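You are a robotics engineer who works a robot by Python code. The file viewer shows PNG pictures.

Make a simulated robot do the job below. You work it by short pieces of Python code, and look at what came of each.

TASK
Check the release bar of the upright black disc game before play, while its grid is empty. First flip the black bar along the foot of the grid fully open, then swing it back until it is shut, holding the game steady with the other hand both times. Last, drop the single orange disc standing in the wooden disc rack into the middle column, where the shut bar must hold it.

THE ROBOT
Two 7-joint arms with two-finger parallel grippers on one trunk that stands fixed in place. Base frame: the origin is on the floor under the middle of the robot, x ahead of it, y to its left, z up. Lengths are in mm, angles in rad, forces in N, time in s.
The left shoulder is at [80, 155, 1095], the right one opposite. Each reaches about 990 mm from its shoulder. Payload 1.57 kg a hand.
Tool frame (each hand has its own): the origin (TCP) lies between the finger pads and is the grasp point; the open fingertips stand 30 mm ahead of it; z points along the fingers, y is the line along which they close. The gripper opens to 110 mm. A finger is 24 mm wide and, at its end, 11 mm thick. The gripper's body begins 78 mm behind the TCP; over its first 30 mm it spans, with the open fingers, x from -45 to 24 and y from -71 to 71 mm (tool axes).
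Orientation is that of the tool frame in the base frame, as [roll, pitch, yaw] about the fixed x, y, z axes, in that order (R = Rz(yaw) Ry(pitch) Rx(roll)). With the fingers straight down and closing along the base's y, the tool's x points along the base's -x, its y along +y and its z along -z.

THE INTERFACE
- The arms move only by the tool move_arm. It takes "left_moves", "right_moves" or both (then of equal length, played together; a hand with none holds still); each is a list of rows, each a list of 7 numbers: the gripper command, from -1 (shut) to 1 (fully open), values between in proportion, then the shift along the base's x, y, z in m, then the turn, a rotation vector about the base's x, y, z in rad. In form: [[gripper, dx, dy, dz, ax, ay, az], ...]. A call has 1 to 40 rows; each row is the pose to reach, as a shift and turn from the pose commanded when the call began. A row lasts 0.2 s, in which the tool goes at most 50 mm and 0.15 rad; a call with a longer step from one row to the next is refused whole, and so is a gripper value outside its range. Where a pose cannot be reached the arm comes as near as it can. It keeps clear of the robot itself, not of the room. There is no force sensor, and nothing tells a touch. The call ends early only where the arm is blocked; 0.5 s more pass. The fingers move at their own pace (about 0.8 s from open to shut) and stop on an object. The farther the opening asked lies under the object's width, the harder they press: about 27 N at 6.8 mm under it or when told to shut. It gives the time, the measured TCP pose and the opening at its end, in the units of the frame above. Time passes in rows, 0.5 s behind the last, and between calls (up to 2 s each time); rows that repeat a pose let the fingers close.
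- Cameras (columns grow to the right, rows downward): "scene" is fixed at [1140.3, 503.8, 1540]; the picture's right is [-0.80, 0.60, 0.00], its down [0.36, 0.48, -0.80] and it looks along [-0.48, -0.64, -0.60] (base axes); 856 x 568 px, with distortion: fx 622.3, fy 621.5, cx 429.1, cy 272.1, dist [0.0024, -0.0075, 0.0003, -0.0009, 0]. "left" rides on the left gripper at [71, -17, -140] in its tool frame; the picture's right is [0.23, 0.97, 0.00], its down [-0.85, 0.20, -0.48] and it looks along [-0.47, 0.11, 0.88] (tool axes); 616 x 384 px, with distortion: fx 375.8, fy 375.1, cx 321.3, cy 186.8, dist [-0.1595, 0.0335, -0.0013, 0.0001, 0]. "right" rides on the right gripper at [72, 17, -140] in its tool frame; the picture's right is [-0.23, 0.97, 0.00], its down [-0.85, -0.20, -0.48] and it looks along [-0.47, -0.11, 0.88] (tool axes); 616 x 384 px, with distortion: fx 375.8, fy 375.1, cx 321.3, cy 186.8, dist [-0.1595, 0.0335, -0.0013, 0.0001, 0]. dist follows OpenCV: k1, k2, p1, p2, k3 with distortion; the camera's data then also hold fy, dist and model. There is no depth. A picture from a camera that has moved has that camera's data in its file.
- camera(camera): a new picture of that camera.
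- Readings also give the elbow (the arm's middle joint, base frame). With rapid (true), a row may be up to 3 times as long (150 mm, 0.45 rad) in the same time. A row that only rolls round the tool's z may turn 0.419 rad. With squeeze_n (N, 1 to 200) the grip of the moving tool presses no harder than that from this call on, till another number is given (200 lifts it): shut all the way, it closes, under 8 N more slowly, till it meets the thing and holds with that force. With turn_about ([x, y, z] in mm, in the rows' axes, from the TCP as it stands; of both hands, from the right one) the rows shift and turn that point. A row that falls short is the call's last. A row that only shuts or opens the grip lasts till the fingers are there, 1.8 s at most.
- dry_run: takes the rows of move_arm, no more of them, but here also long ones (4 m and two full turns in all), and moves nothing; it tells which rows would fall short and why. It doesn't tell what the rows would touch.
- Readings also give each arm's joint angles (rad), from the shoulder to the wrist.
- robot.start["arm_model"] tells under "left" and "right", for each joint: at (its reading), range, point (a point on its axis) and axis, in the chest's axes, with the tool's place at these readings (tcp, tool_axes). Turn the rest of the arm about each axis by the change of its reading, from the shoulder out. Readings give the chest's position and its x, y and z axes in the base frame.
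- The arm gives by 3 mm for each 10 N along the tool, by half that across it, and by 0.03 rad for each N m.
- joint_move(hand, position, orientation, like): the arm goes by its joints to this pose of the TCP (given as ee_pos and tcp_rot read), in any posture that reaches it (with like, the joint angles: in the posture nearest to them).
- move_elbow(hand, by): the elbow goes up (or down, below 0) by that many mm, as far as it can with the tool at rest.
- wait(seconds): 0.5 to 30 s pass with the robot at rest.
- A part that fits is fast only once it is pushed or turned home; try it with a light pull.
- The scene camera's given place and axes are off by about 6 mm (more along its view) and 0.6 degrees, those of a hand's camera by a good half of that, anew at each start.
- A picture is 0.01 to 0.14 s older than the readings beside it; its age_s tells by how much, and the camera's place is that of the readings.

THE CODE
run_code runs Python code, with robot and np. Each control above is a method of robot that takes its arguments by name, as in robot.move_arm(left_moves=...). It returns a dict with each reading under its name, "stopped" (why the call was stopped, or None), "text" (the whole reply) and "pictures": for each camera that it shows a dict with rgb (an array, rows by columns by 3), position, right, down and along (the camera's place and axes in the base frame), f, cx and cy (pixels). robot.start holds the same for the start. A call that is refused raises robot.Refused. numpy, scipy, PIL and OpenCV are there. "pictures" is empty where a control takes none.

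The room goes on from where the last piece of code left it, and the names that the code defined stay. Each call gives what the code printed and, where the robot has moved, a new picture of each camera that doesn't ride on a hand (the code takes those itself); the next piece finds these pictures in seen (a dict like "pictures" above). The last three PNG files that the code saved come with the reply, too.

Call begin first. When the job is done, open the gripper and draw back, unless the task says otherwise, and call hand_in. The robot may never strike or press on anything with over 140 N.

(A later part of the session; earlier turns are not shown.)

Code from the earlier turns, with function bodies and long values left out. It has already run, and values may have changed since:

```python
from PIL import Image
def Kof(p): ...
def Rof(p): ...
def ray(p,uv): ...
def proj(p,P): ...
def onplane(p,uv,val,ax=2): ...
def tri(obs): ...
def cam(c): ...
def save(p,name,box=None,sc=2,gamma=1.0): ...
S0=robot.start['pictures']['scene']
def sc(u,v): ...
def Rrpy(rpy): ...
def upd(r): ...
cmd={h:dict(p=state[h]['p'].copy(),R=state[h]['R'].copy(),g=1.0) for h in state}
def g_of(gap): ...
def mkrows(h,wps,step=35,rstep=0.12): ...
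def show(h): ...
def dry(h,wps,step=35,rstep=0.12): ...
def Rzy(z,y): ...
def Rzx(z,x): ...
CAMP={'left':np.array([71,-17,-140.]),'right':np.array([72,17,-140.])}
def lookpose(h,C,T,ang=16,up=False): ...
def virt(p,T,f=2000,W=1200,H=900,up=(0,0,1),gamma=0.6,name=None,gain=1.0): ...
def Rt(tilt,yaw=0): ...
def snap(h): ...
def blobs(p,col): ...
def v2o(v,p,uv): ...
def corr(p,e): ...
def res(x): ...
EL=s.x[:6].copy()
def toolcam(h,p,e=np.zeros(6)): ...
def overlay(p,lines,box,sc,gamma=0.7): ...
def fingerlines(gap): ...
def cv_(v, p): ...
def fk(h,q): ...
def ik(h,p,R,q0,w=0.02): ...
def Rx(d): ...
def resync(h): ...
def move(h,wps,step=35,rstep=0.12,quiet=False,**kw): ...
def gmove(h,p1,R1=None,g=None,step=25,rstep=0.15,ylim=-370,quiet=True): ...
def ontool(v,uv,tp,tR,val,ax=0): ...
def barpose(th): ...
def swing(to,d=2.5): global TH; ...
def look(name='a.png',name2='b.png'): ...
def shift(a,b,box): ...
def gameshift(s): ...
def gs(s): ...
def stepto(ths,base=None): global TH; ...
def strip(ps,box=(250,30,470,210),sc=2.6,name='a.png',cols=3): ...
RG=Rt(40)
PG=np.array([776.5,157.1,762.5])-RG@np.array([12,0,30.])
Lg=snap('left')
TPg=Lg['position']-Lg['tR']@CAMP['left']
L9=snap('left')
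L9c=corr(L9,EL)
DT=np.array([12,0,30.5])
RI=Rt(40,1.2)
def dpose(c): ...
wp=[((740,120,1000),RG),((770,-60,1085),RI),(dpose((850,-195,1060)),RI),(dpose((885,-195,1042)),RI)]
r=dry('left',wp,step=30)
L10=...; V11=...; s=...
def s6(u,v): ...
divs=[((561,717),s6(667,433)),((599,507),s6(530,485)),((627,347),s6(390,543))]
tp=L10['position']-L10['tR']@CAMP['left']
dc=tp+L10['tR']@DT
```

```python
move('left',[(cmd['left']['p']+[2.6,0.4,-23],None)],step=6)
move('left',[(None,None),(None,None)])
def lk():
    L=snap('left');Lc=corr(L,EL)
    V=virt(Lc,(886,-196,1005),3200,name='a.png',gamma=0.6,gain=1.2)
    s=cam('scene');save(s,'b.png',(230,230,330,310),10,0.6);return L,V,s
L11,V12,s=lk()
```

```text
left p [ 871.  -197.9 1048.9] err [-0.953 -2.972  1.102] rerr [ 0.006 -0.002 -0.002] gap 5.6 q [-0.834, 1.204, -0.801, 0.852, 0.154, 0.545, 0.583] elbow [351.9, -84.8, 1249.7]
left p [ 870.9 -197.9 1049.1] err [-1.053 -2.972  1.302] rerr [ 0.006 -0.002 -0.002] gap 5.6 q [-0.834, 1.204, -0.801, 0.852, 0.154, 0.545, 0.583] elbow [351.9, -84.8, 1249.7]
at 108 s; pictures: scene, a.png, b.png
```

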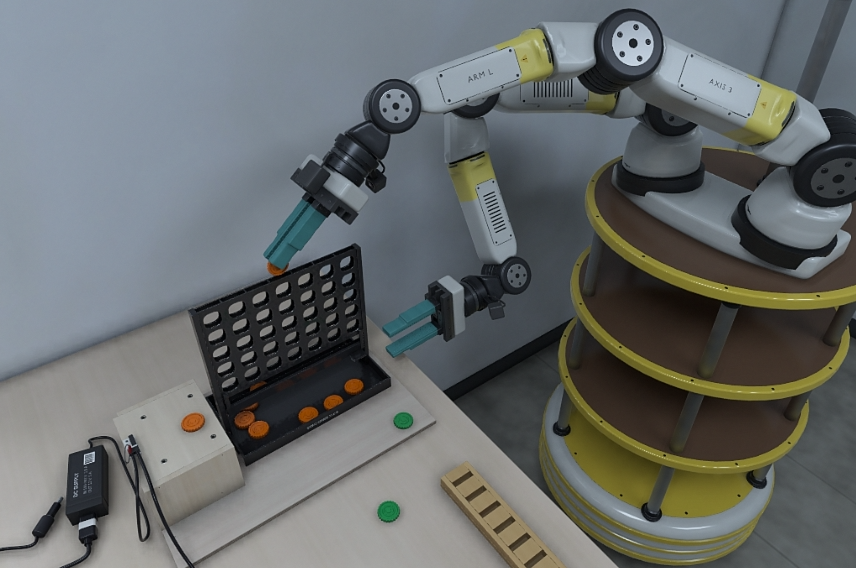

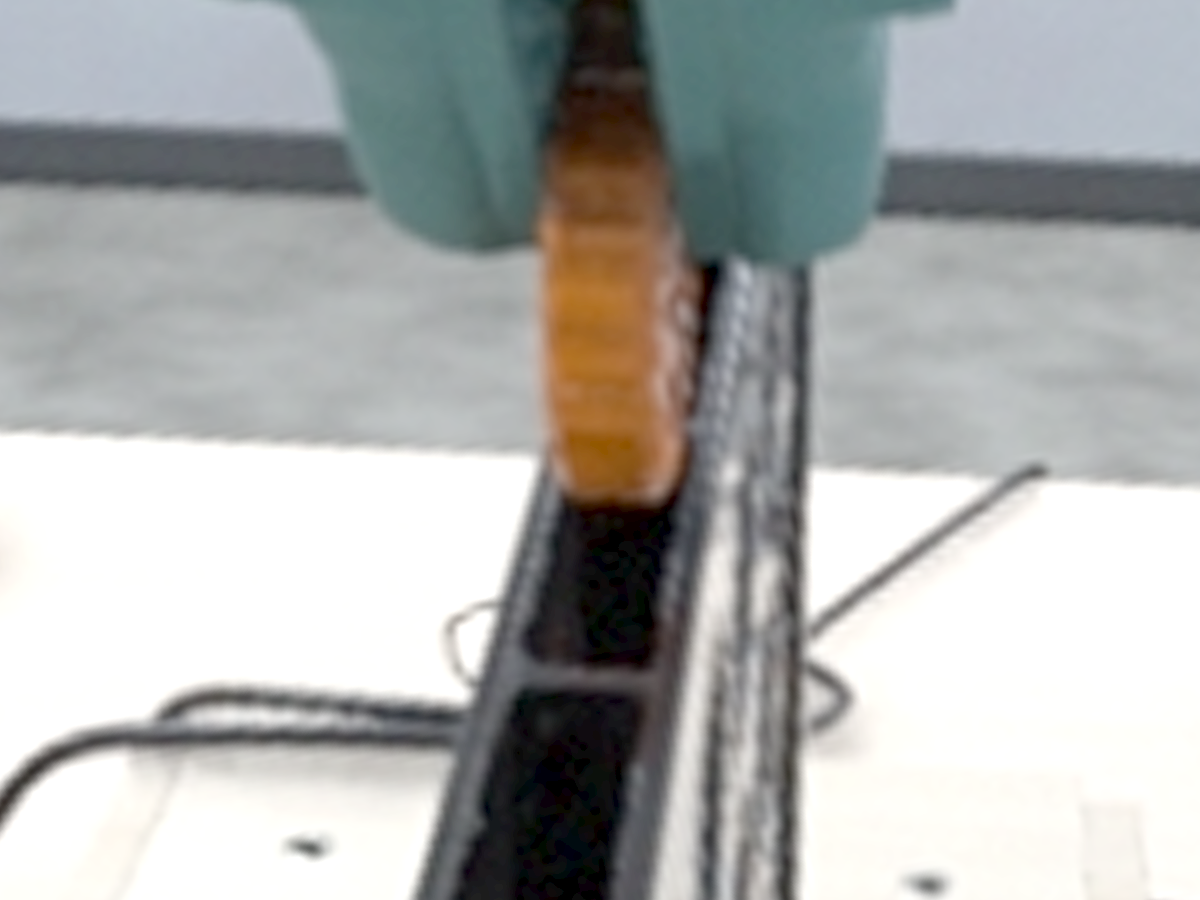

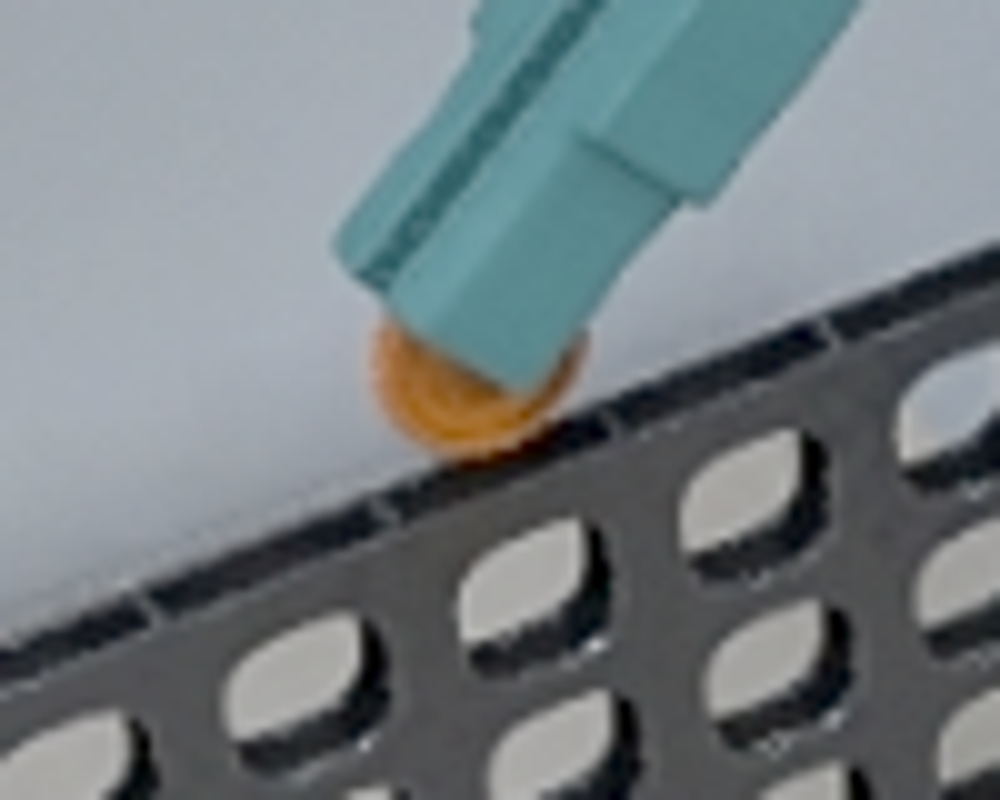

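```python
def s10(u,v): return (230+(u+.5)/10-.5,230+(v+.5)/10-.5)
print('near divider',tri([(V12,(590,678)),(s,s10(608,423))]))
print('slot edges',[onplane(V12,uv,1000.5) for uv in [(523,660),(653,665),(550,545),(668,545),(483,672),(678,682),(523,545)]])
print('disc tri',tri([(V12,(618,232)),(s,s10(481,366))]))
print('disc bottom',onplane(V12,(565,497),880,0),onplane(V12,(668,497),880,0),'near rim',onplane(V12,(540,235),870,0),onplane(V12,(658,235),870,0))
print('scene',onplane(s,s10(481,366),-196.5,1),onplane(s,s10(608,423),-196.5,1),onplane(s,s10(383,512),-196.5,1))
```

```text
near divider (array([ 866.06 , -197.438,  999.414]), [0.5, 0.5])
slot edges [array([ 866.528, -193.953, 1000.5  ]), array([ 866.778, -201.25 , 1000.5  ]), array([ 881.651, -193.474, 1000.5  ]), array([ 882.485, -200.548, 1000.5  ]), array([ 864.831, -191.945, 1000.5  ]), array([ 864.916, -202.831, 1000.5  ]), array([ 881.459, -191.856, 1000.5  ])]
disc tri (array([ 884.034, -196.479, 1018.854]), [1.2, 1.2])
disc bottom [ 880.    -194.616 1004.488] [ 880.    -200.755 1004.815] near rim [ 870.    -194.626 1024.542] [ 870.    -201.028 1024.812]
scene [ 883.355 -196.5   1017.423] [ 866.091 -196.5    999.567] [ 901.401 -196.5    999.555]
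at 108 s; pictures: none, as the robot has not moved
```

```python
move('left',[(cmd['left']['p']+[0.2,0.6,0],None),(None,None)])
move('left',[(cmd['left']['p']+[0,0,-6.5],None)],step=1.5)
L12,V13,s=lk()
print('disc bottom',onplane(V13,(565,497),880,0))
```

```text
left p [ 871.6 -196.3 1049. ] err [-0.553 -1.972  1.202] rerr [ 0.006 -0.002 -0.002] gap 5.6 q [-0.833, 1.204, -0.799, 0.852, 0.154, 0.545, 0.581] elbow [351.9, -84.8, 1249.7]
left p [ 870.1 -196.7 1042.4] err [-2.053 -2.372  1.102] rerr [ 0.006 -0.002 -0.002] gap 5.6 q [-0.836, 1.208, -0.799, 0.866, 0.154, 0.529, 0.586] elbow [353.5, -84.7, 1250.4]
disc bottom [ 880.    -194.594 1004.388]
at 110 s; pictures: scene, a.png, b.png
```

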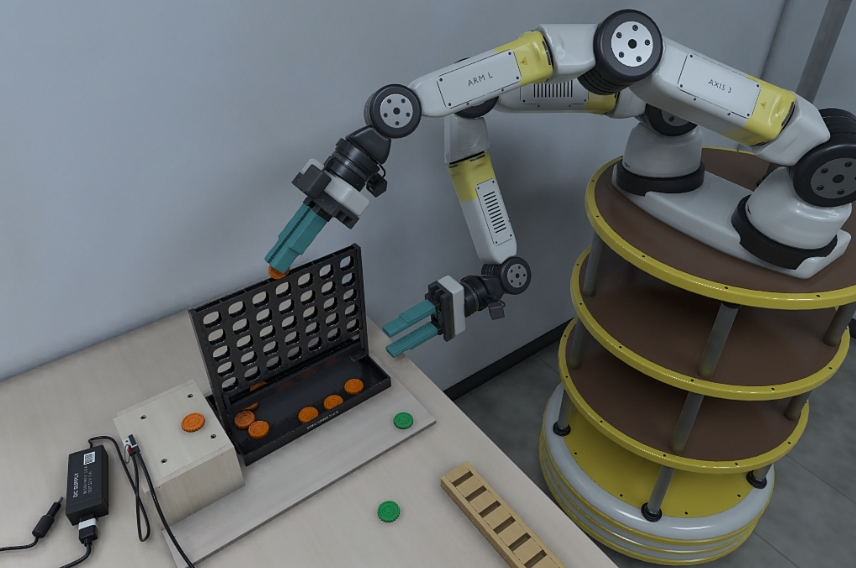

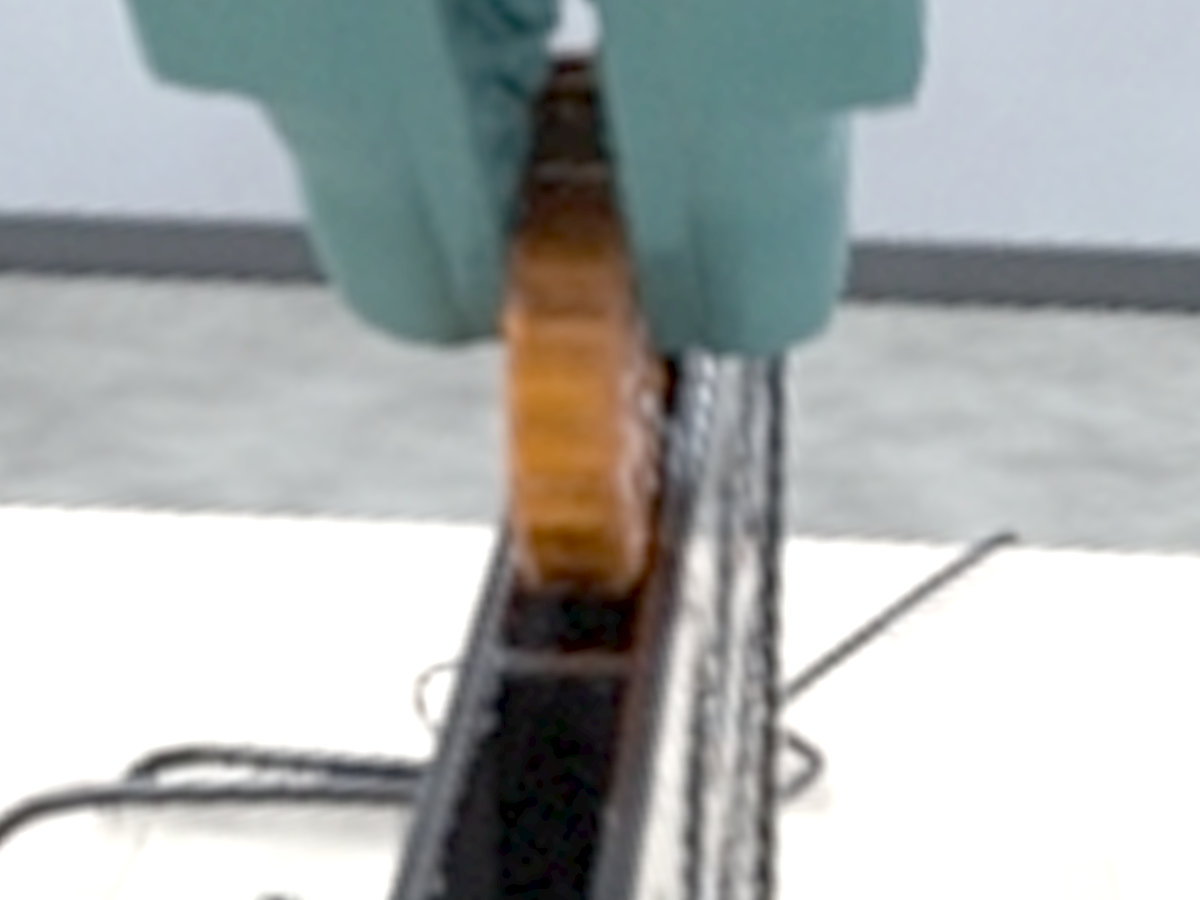

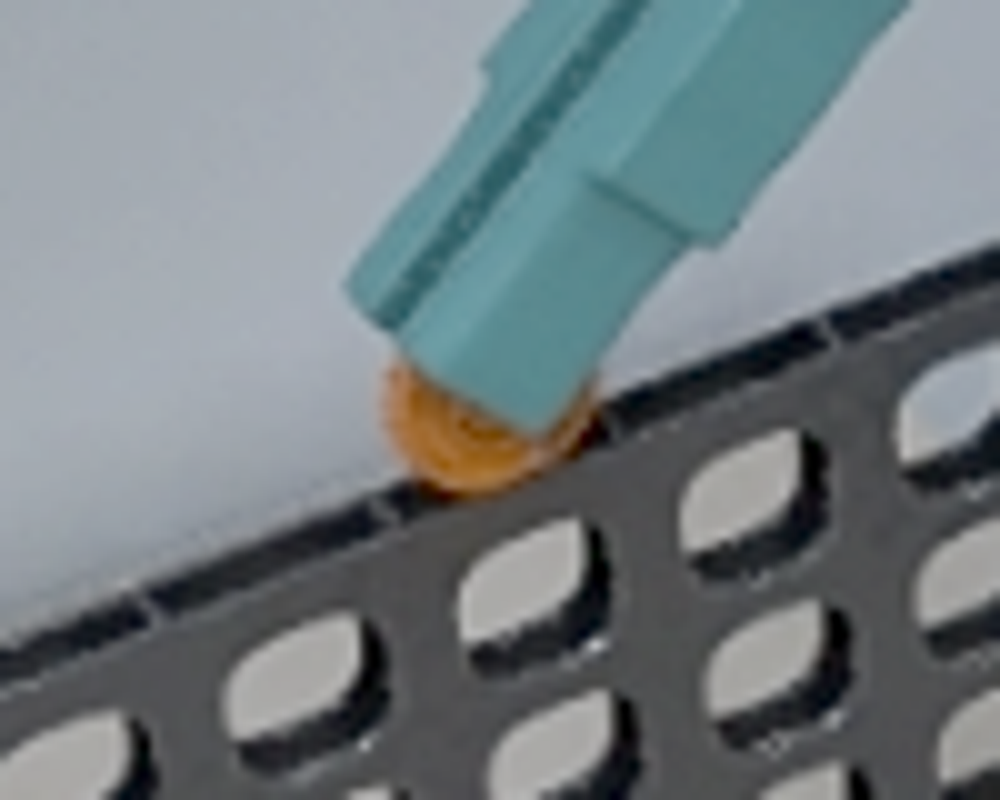

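```python
move('left',[(cmd['left']['p']+[0.8,-0.1,-7],None)],step=1.5)
L13,V14,s=lk();print(gs(s))
```

```text
left p [ 872.3 -197.2 1034.6] err [-0.653 -2.772  0.302] rerr [ 0.006 -0.002 -0.002] gap 5.6 q [-0.834, 1.218, -0.799, 0.867, 0.155, 0.52, 0.59] elbow [356.1, -85.7, 1244.1]
[ 0.411 -0.19   0.046  0.017  0.269  0.071]
at 111 s; pictures: scene, a.png, b.png
```

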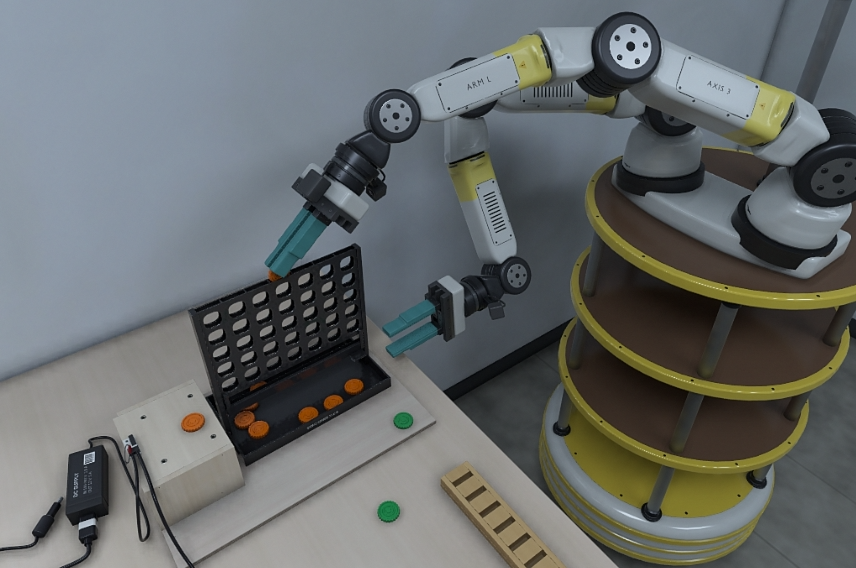

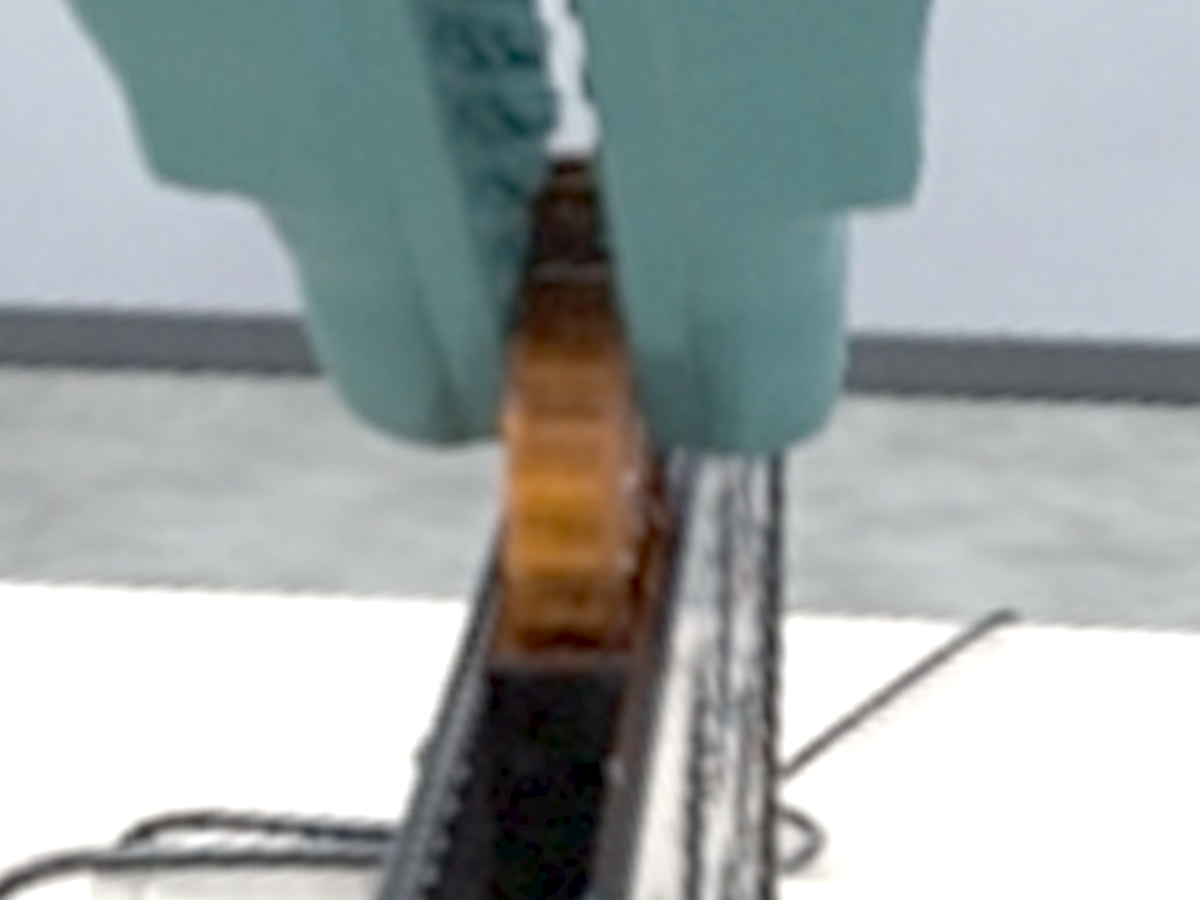

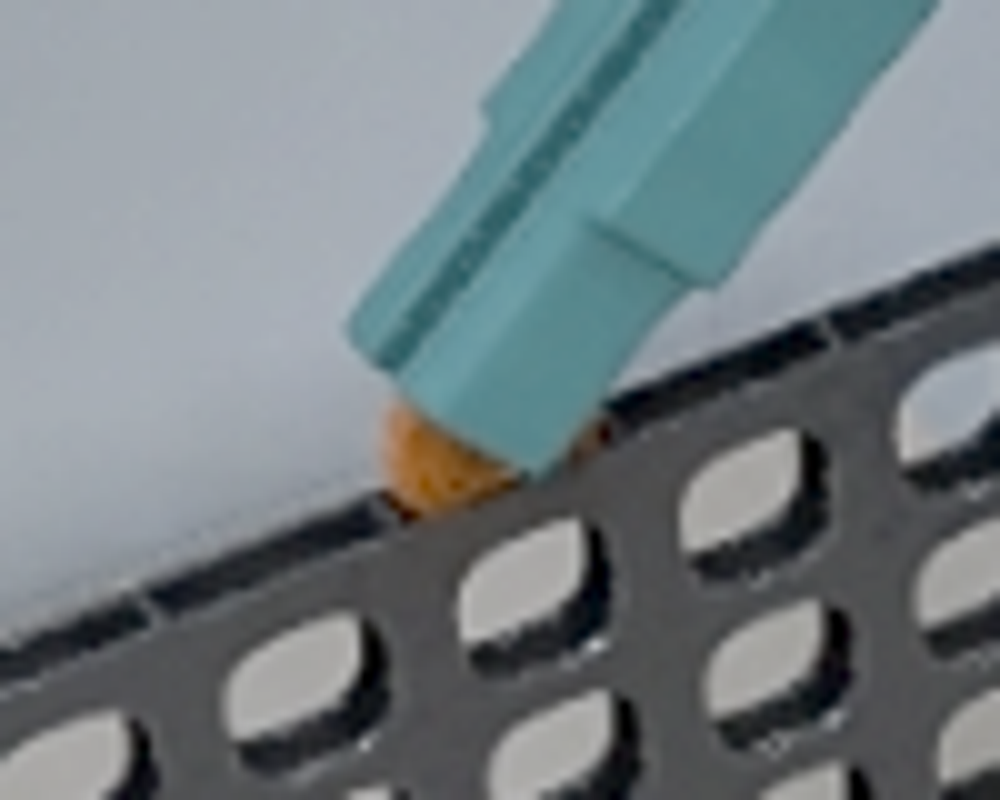

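```python
move('left',[(cmd['left']['p']+[0,0,-1.5],None),(None,None)])
move('left',[(None,None,g_of(14)),(None,None),(None,None),(None,None),(None,None)])
r=robot.wait(seconds=1);upd(r)
s=cam('scene');save(s,'b.png',(170,230,410,480),5,0.55)
R9=snap('right');W9=virt(R9,(860,-190,810),2200,name='a.png',gain=1.2)
```

```text
left p [ 871.5 -197.  1033.3] err [-1.453 -2.572  0.502] rerr [ 0.006 -0.002 -0.002] gap 5.6 q [-0.836, 1.218, -0.799, 0.871, 0.155, 0.515, 0.592] elbow [356.5, -86.8, 1242.6]
left p [ 871.3 -197.1 1033.1] err [-1.653 -2.672  0.302] rerr [ 0.006 -0.002 -0.002] gap 13.6 q [-0.836, 1.218, -0.799, 0.871, 0.155, 0.517, 0.59] elbow [356.5, -86.8, 1242.6]
at 114 s; pictures: scene, b.png, a.png
```

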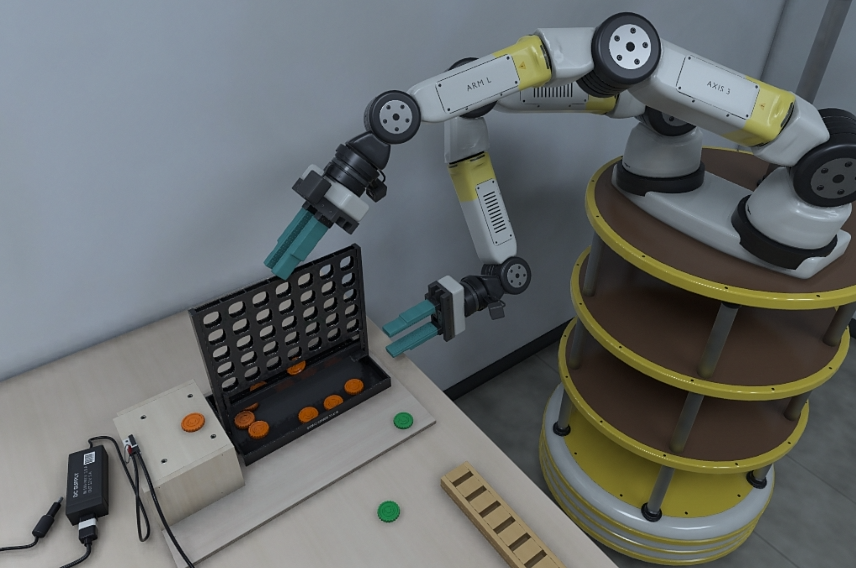

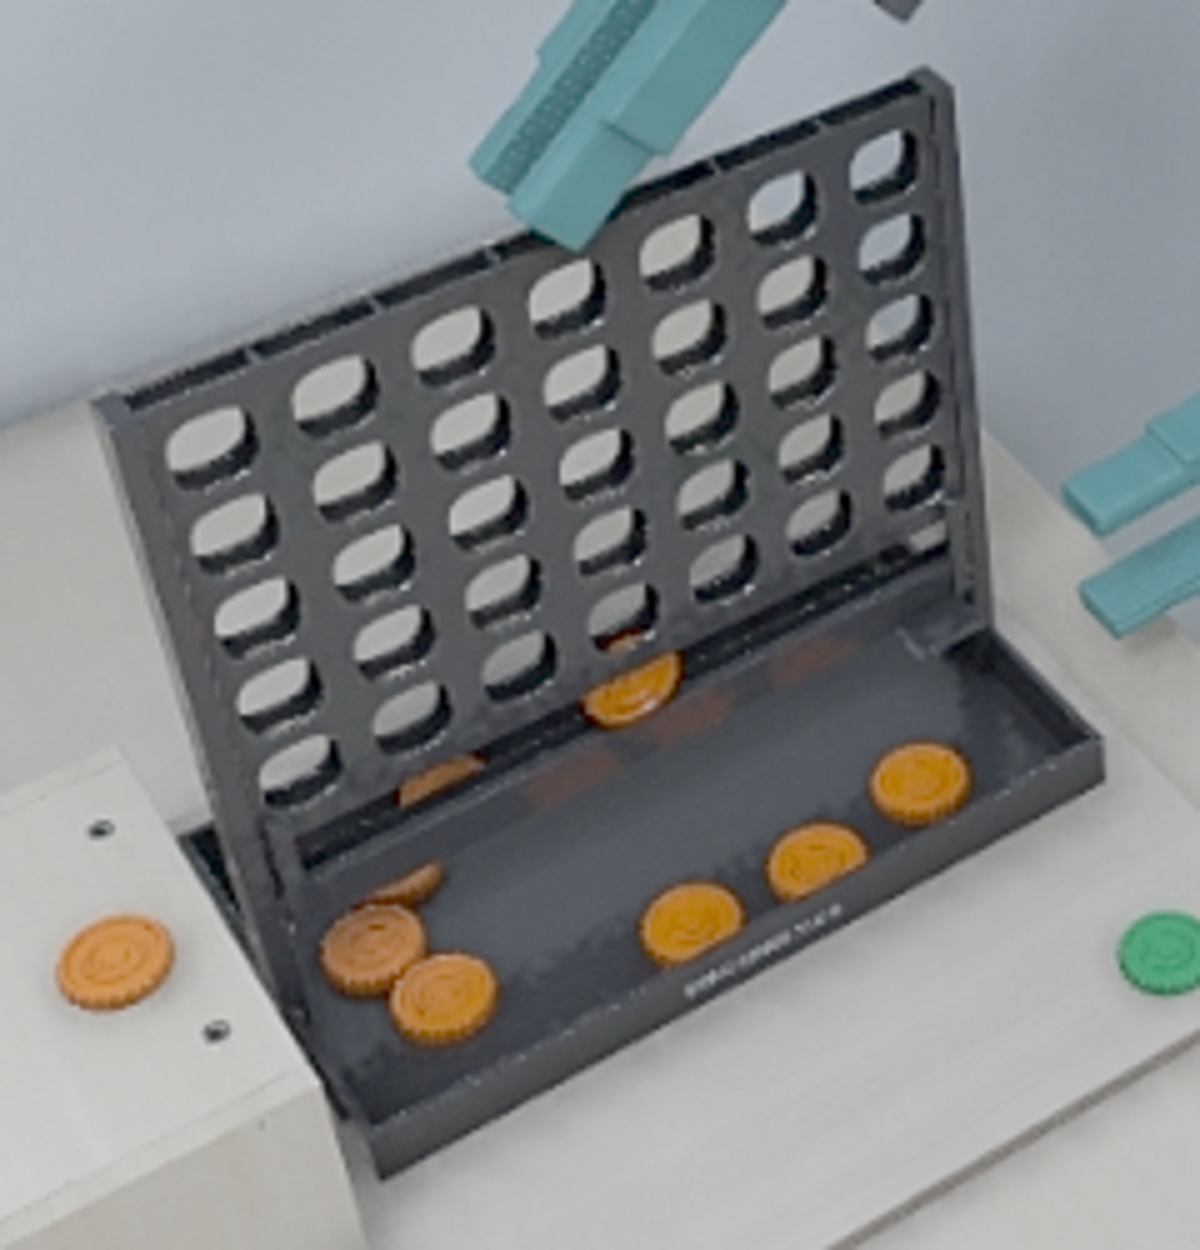

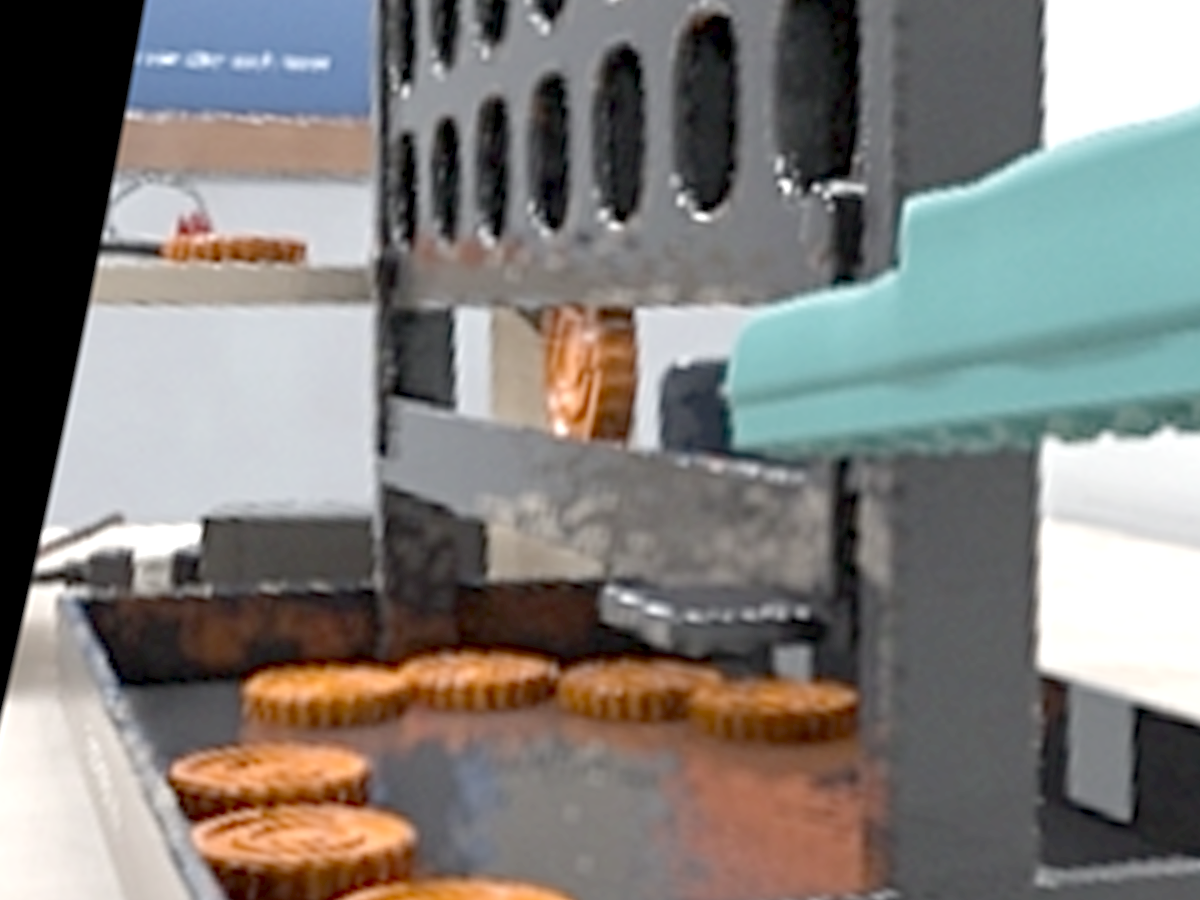

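```python
move('left',[(cmd['left']['p']+[-10,0,45],None),((740,-60,1130),None),((640,130,1120),Rt(55),1.0)],step=25,squeeze_n=200)
gmove('right',(690,-200,900),None)
gmove('right',(640,-230,960),Rx(45)@Rt(25))
move('right',[(None,None,1.0),(None,None),(None,None),(None,None)])
r=robot.wait(seconds=2);upd(r)
s=cam('scene');save(s,'b.png',(170,230,410,480),5,0.55);print(gs(s))
d=np.abs(s['rgb'].astype(int)-S0['rgb']).max(2).astype(np.uint8)
Image.fromarray(np.clip(d.astype(int)*3,0,255).astype(np.uint8)).resize((1284,852)).save('a.png')
```

```text
left p [ 638.5  128.  1120. ] err [-1.5 -2.   0. ] rerr [ 0.008 -0.007 -0.005] gap 110.0 q [-0.838, 0.246, -0.798, 1.981, -0.063, 0.377, 0.103] elbow [184.2, 145.5, 1474.9]
1 [ 694.3 -180.7  818.1] [421.8, -347.2, 1152.9]
2 [ 693.3 -186.2  839.1] [413.6, -344.0, 1172.5]
3 [ 693.2 -191.8  858.7] [407.5, -350.4, 1188.6]
4 [ 690.5 -196.1  879.2] [399.8, -355.3, 1212.5]
5 [ 692.7 -200.8  899.9] [390.4, -353.5, 1232.8]
right p [ 692.7 -200.8  899.9] err [ 2.7 -0.8 -0.1] rerr [-0.005  0.007 -0.005] gap 40.3 q [0.562, 1.04, 0.407, 2.199, -0.278, -1.431, 1.052] elbow [390.4, -353.5, 1232.8]
1 [ 683.3 -206.5  909.5] [378.7, -355.0, 1255.7]
2 [ 673.6 -212.6  918.4] [369.2, -349.8, 1279.0]
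3 [ 665.1 -217.4  928.3] [351.9, -352.4, 1302.7]
4 [ 657.9 -221.6  938.2] [340.2, -345.6, 1322.1]
5 [ 648.7 -226.   949.4] [324.6, -339.1, 1345.3]
6 [ 639.9 -231.6  958.1] [308.3, -331.8, 1364.3]
right p [ 639.9 -231.6  958.1] err [-0.1 -1.6 -1.9] rerr [ 0.001 -0.002 -0.006] gap 40.3 q [0.545, 0.635, 0.129, 2.304, -0.747, -1.023, 0.757] elbow [308.3, -331.8, 1364.3]
right p [ 639.3 -231.4  959.1] err [-0.7 -1.4 -0.9] rerr [ 0.003  0.002 -0.004] gap 109.9 q [0.545, 0.632, 0.131, 2.306, -0.747, -1.018, 0.761] elbow [303.4, -331.6, 1364.2]
[ 0.421 -0.183  0.119 -0.034  0.28   0.064]
at 133 s; pictures: scene, b.png, a.png
```

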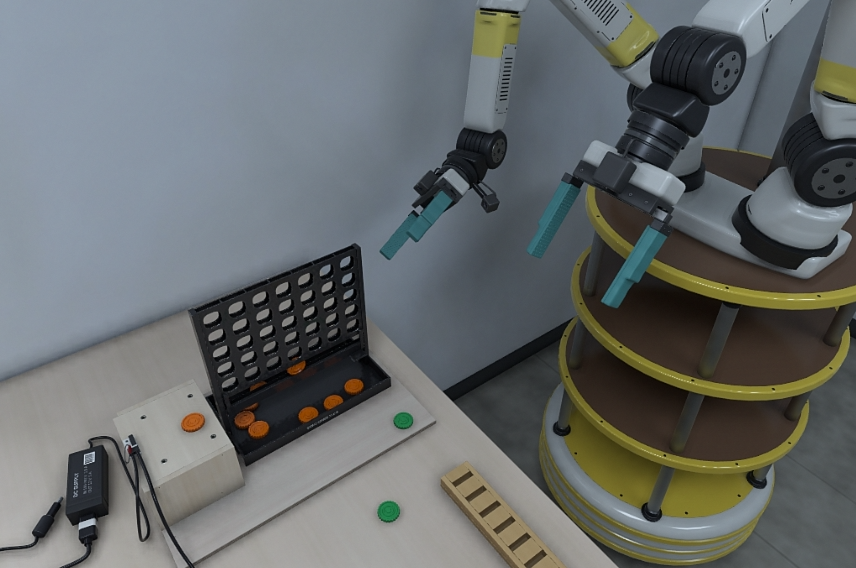

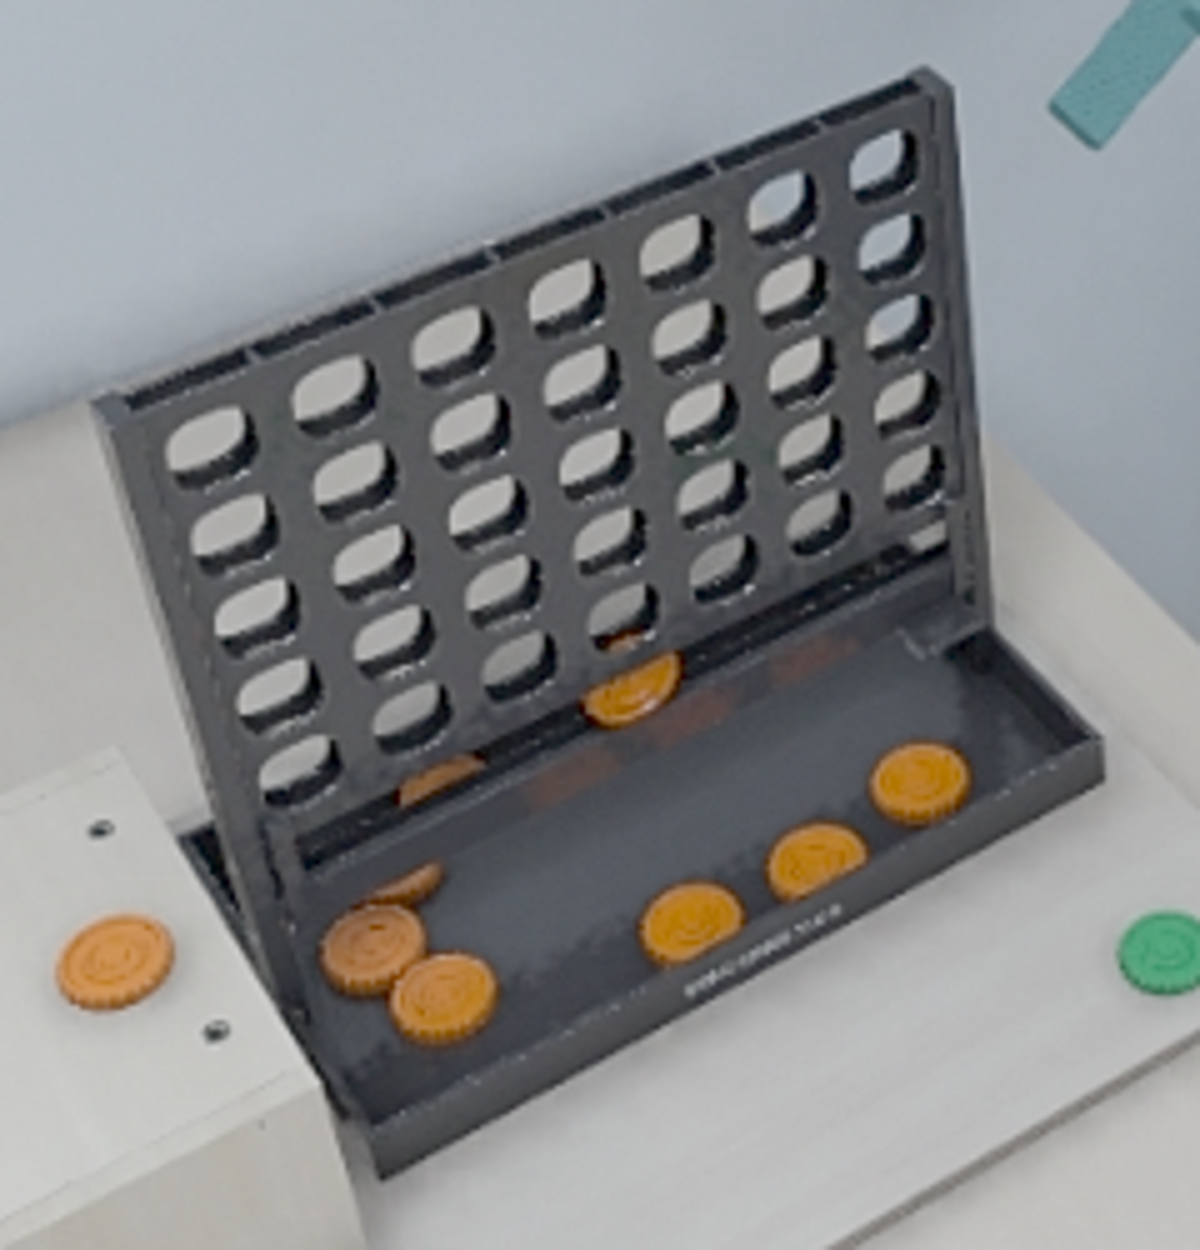

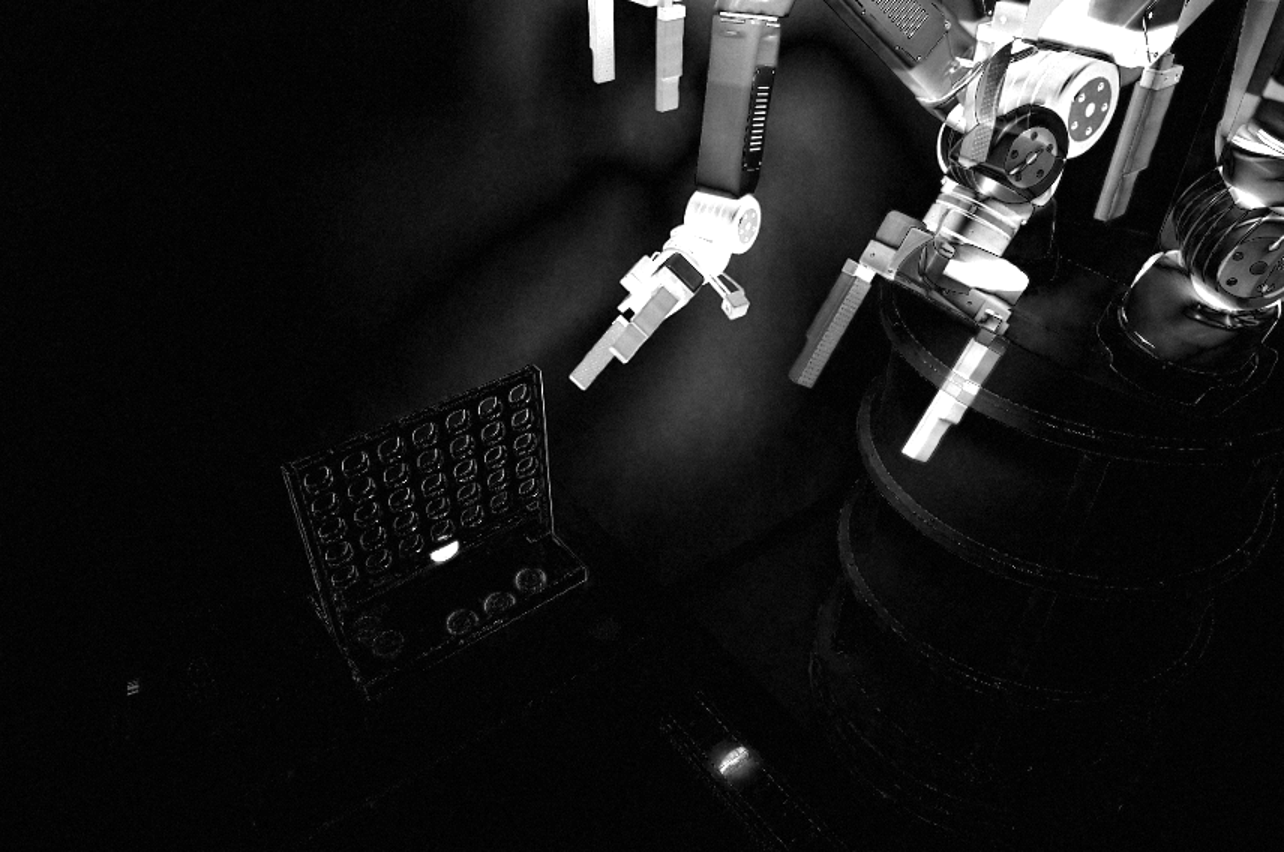

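```python
gmove('right',(590,-260,1090),Rx(20)@Rt(55))
s=cam('scene');save(s,'b.png',(170,230,410,480),4,0.55);print(gs(s))
```

```text
1 [ 633.9 -237.8  980.1] [275.5, -318.5, 1397.6]
2 [ 622.8 -243.2 1002.4] [244.5, -304.4, 1421.0]
3 [ 616.9 -246.4 1024. ] [214.6, -291.3, 1437.2]
4 [ 607.4 -251.4 1047.3] [192.3, -276.4, 1452.7]
5 [ 601.1 -255.8 1070. ] [176.2, -264.0, 1460.3]
6 [ 590.5 -261.3 1090.4] [163.8, -252.8, 1469.4]
right p [ 590.5 -261.3 1090.4] err [ 0.5 -1.3  0.4] rerr [-0.001 -0.003  0.001] gap 109.9 q [0.417, 0.136, 0.051, 2.068, -2.382, -0.524, 2.241] elbow [163.8, -252.8, 1469.4]
[ 0.396 -0.178  0.121 -0.038  0.308  0.057]
at 137 s; pictures: scene, b.png
```

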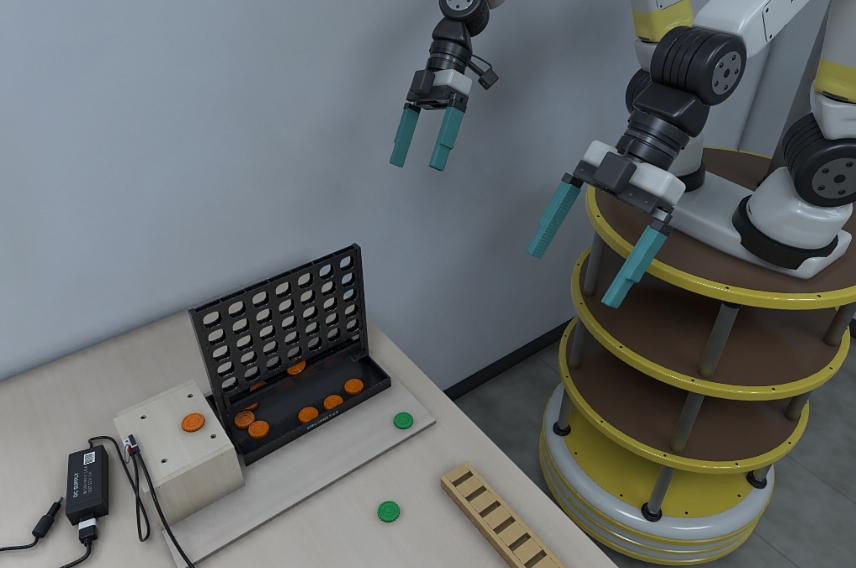

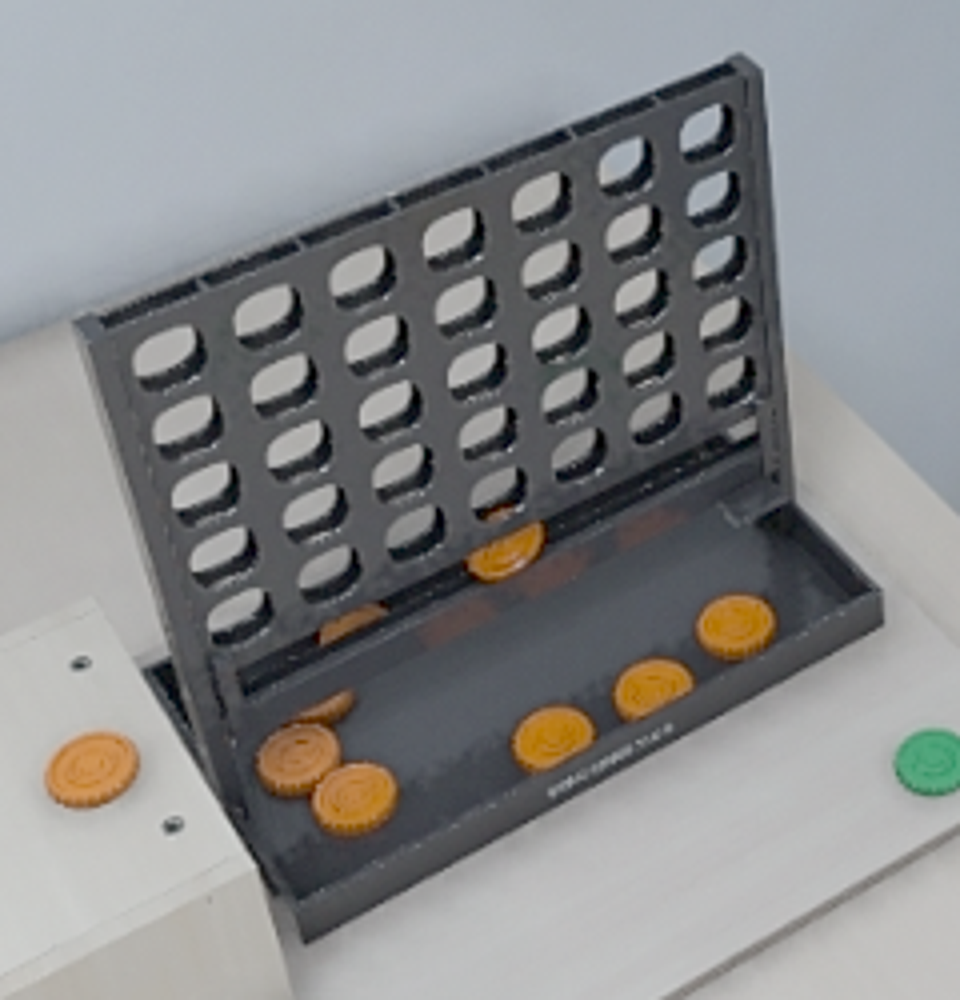

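Request:
hand_in()

```text
Handed in.
```

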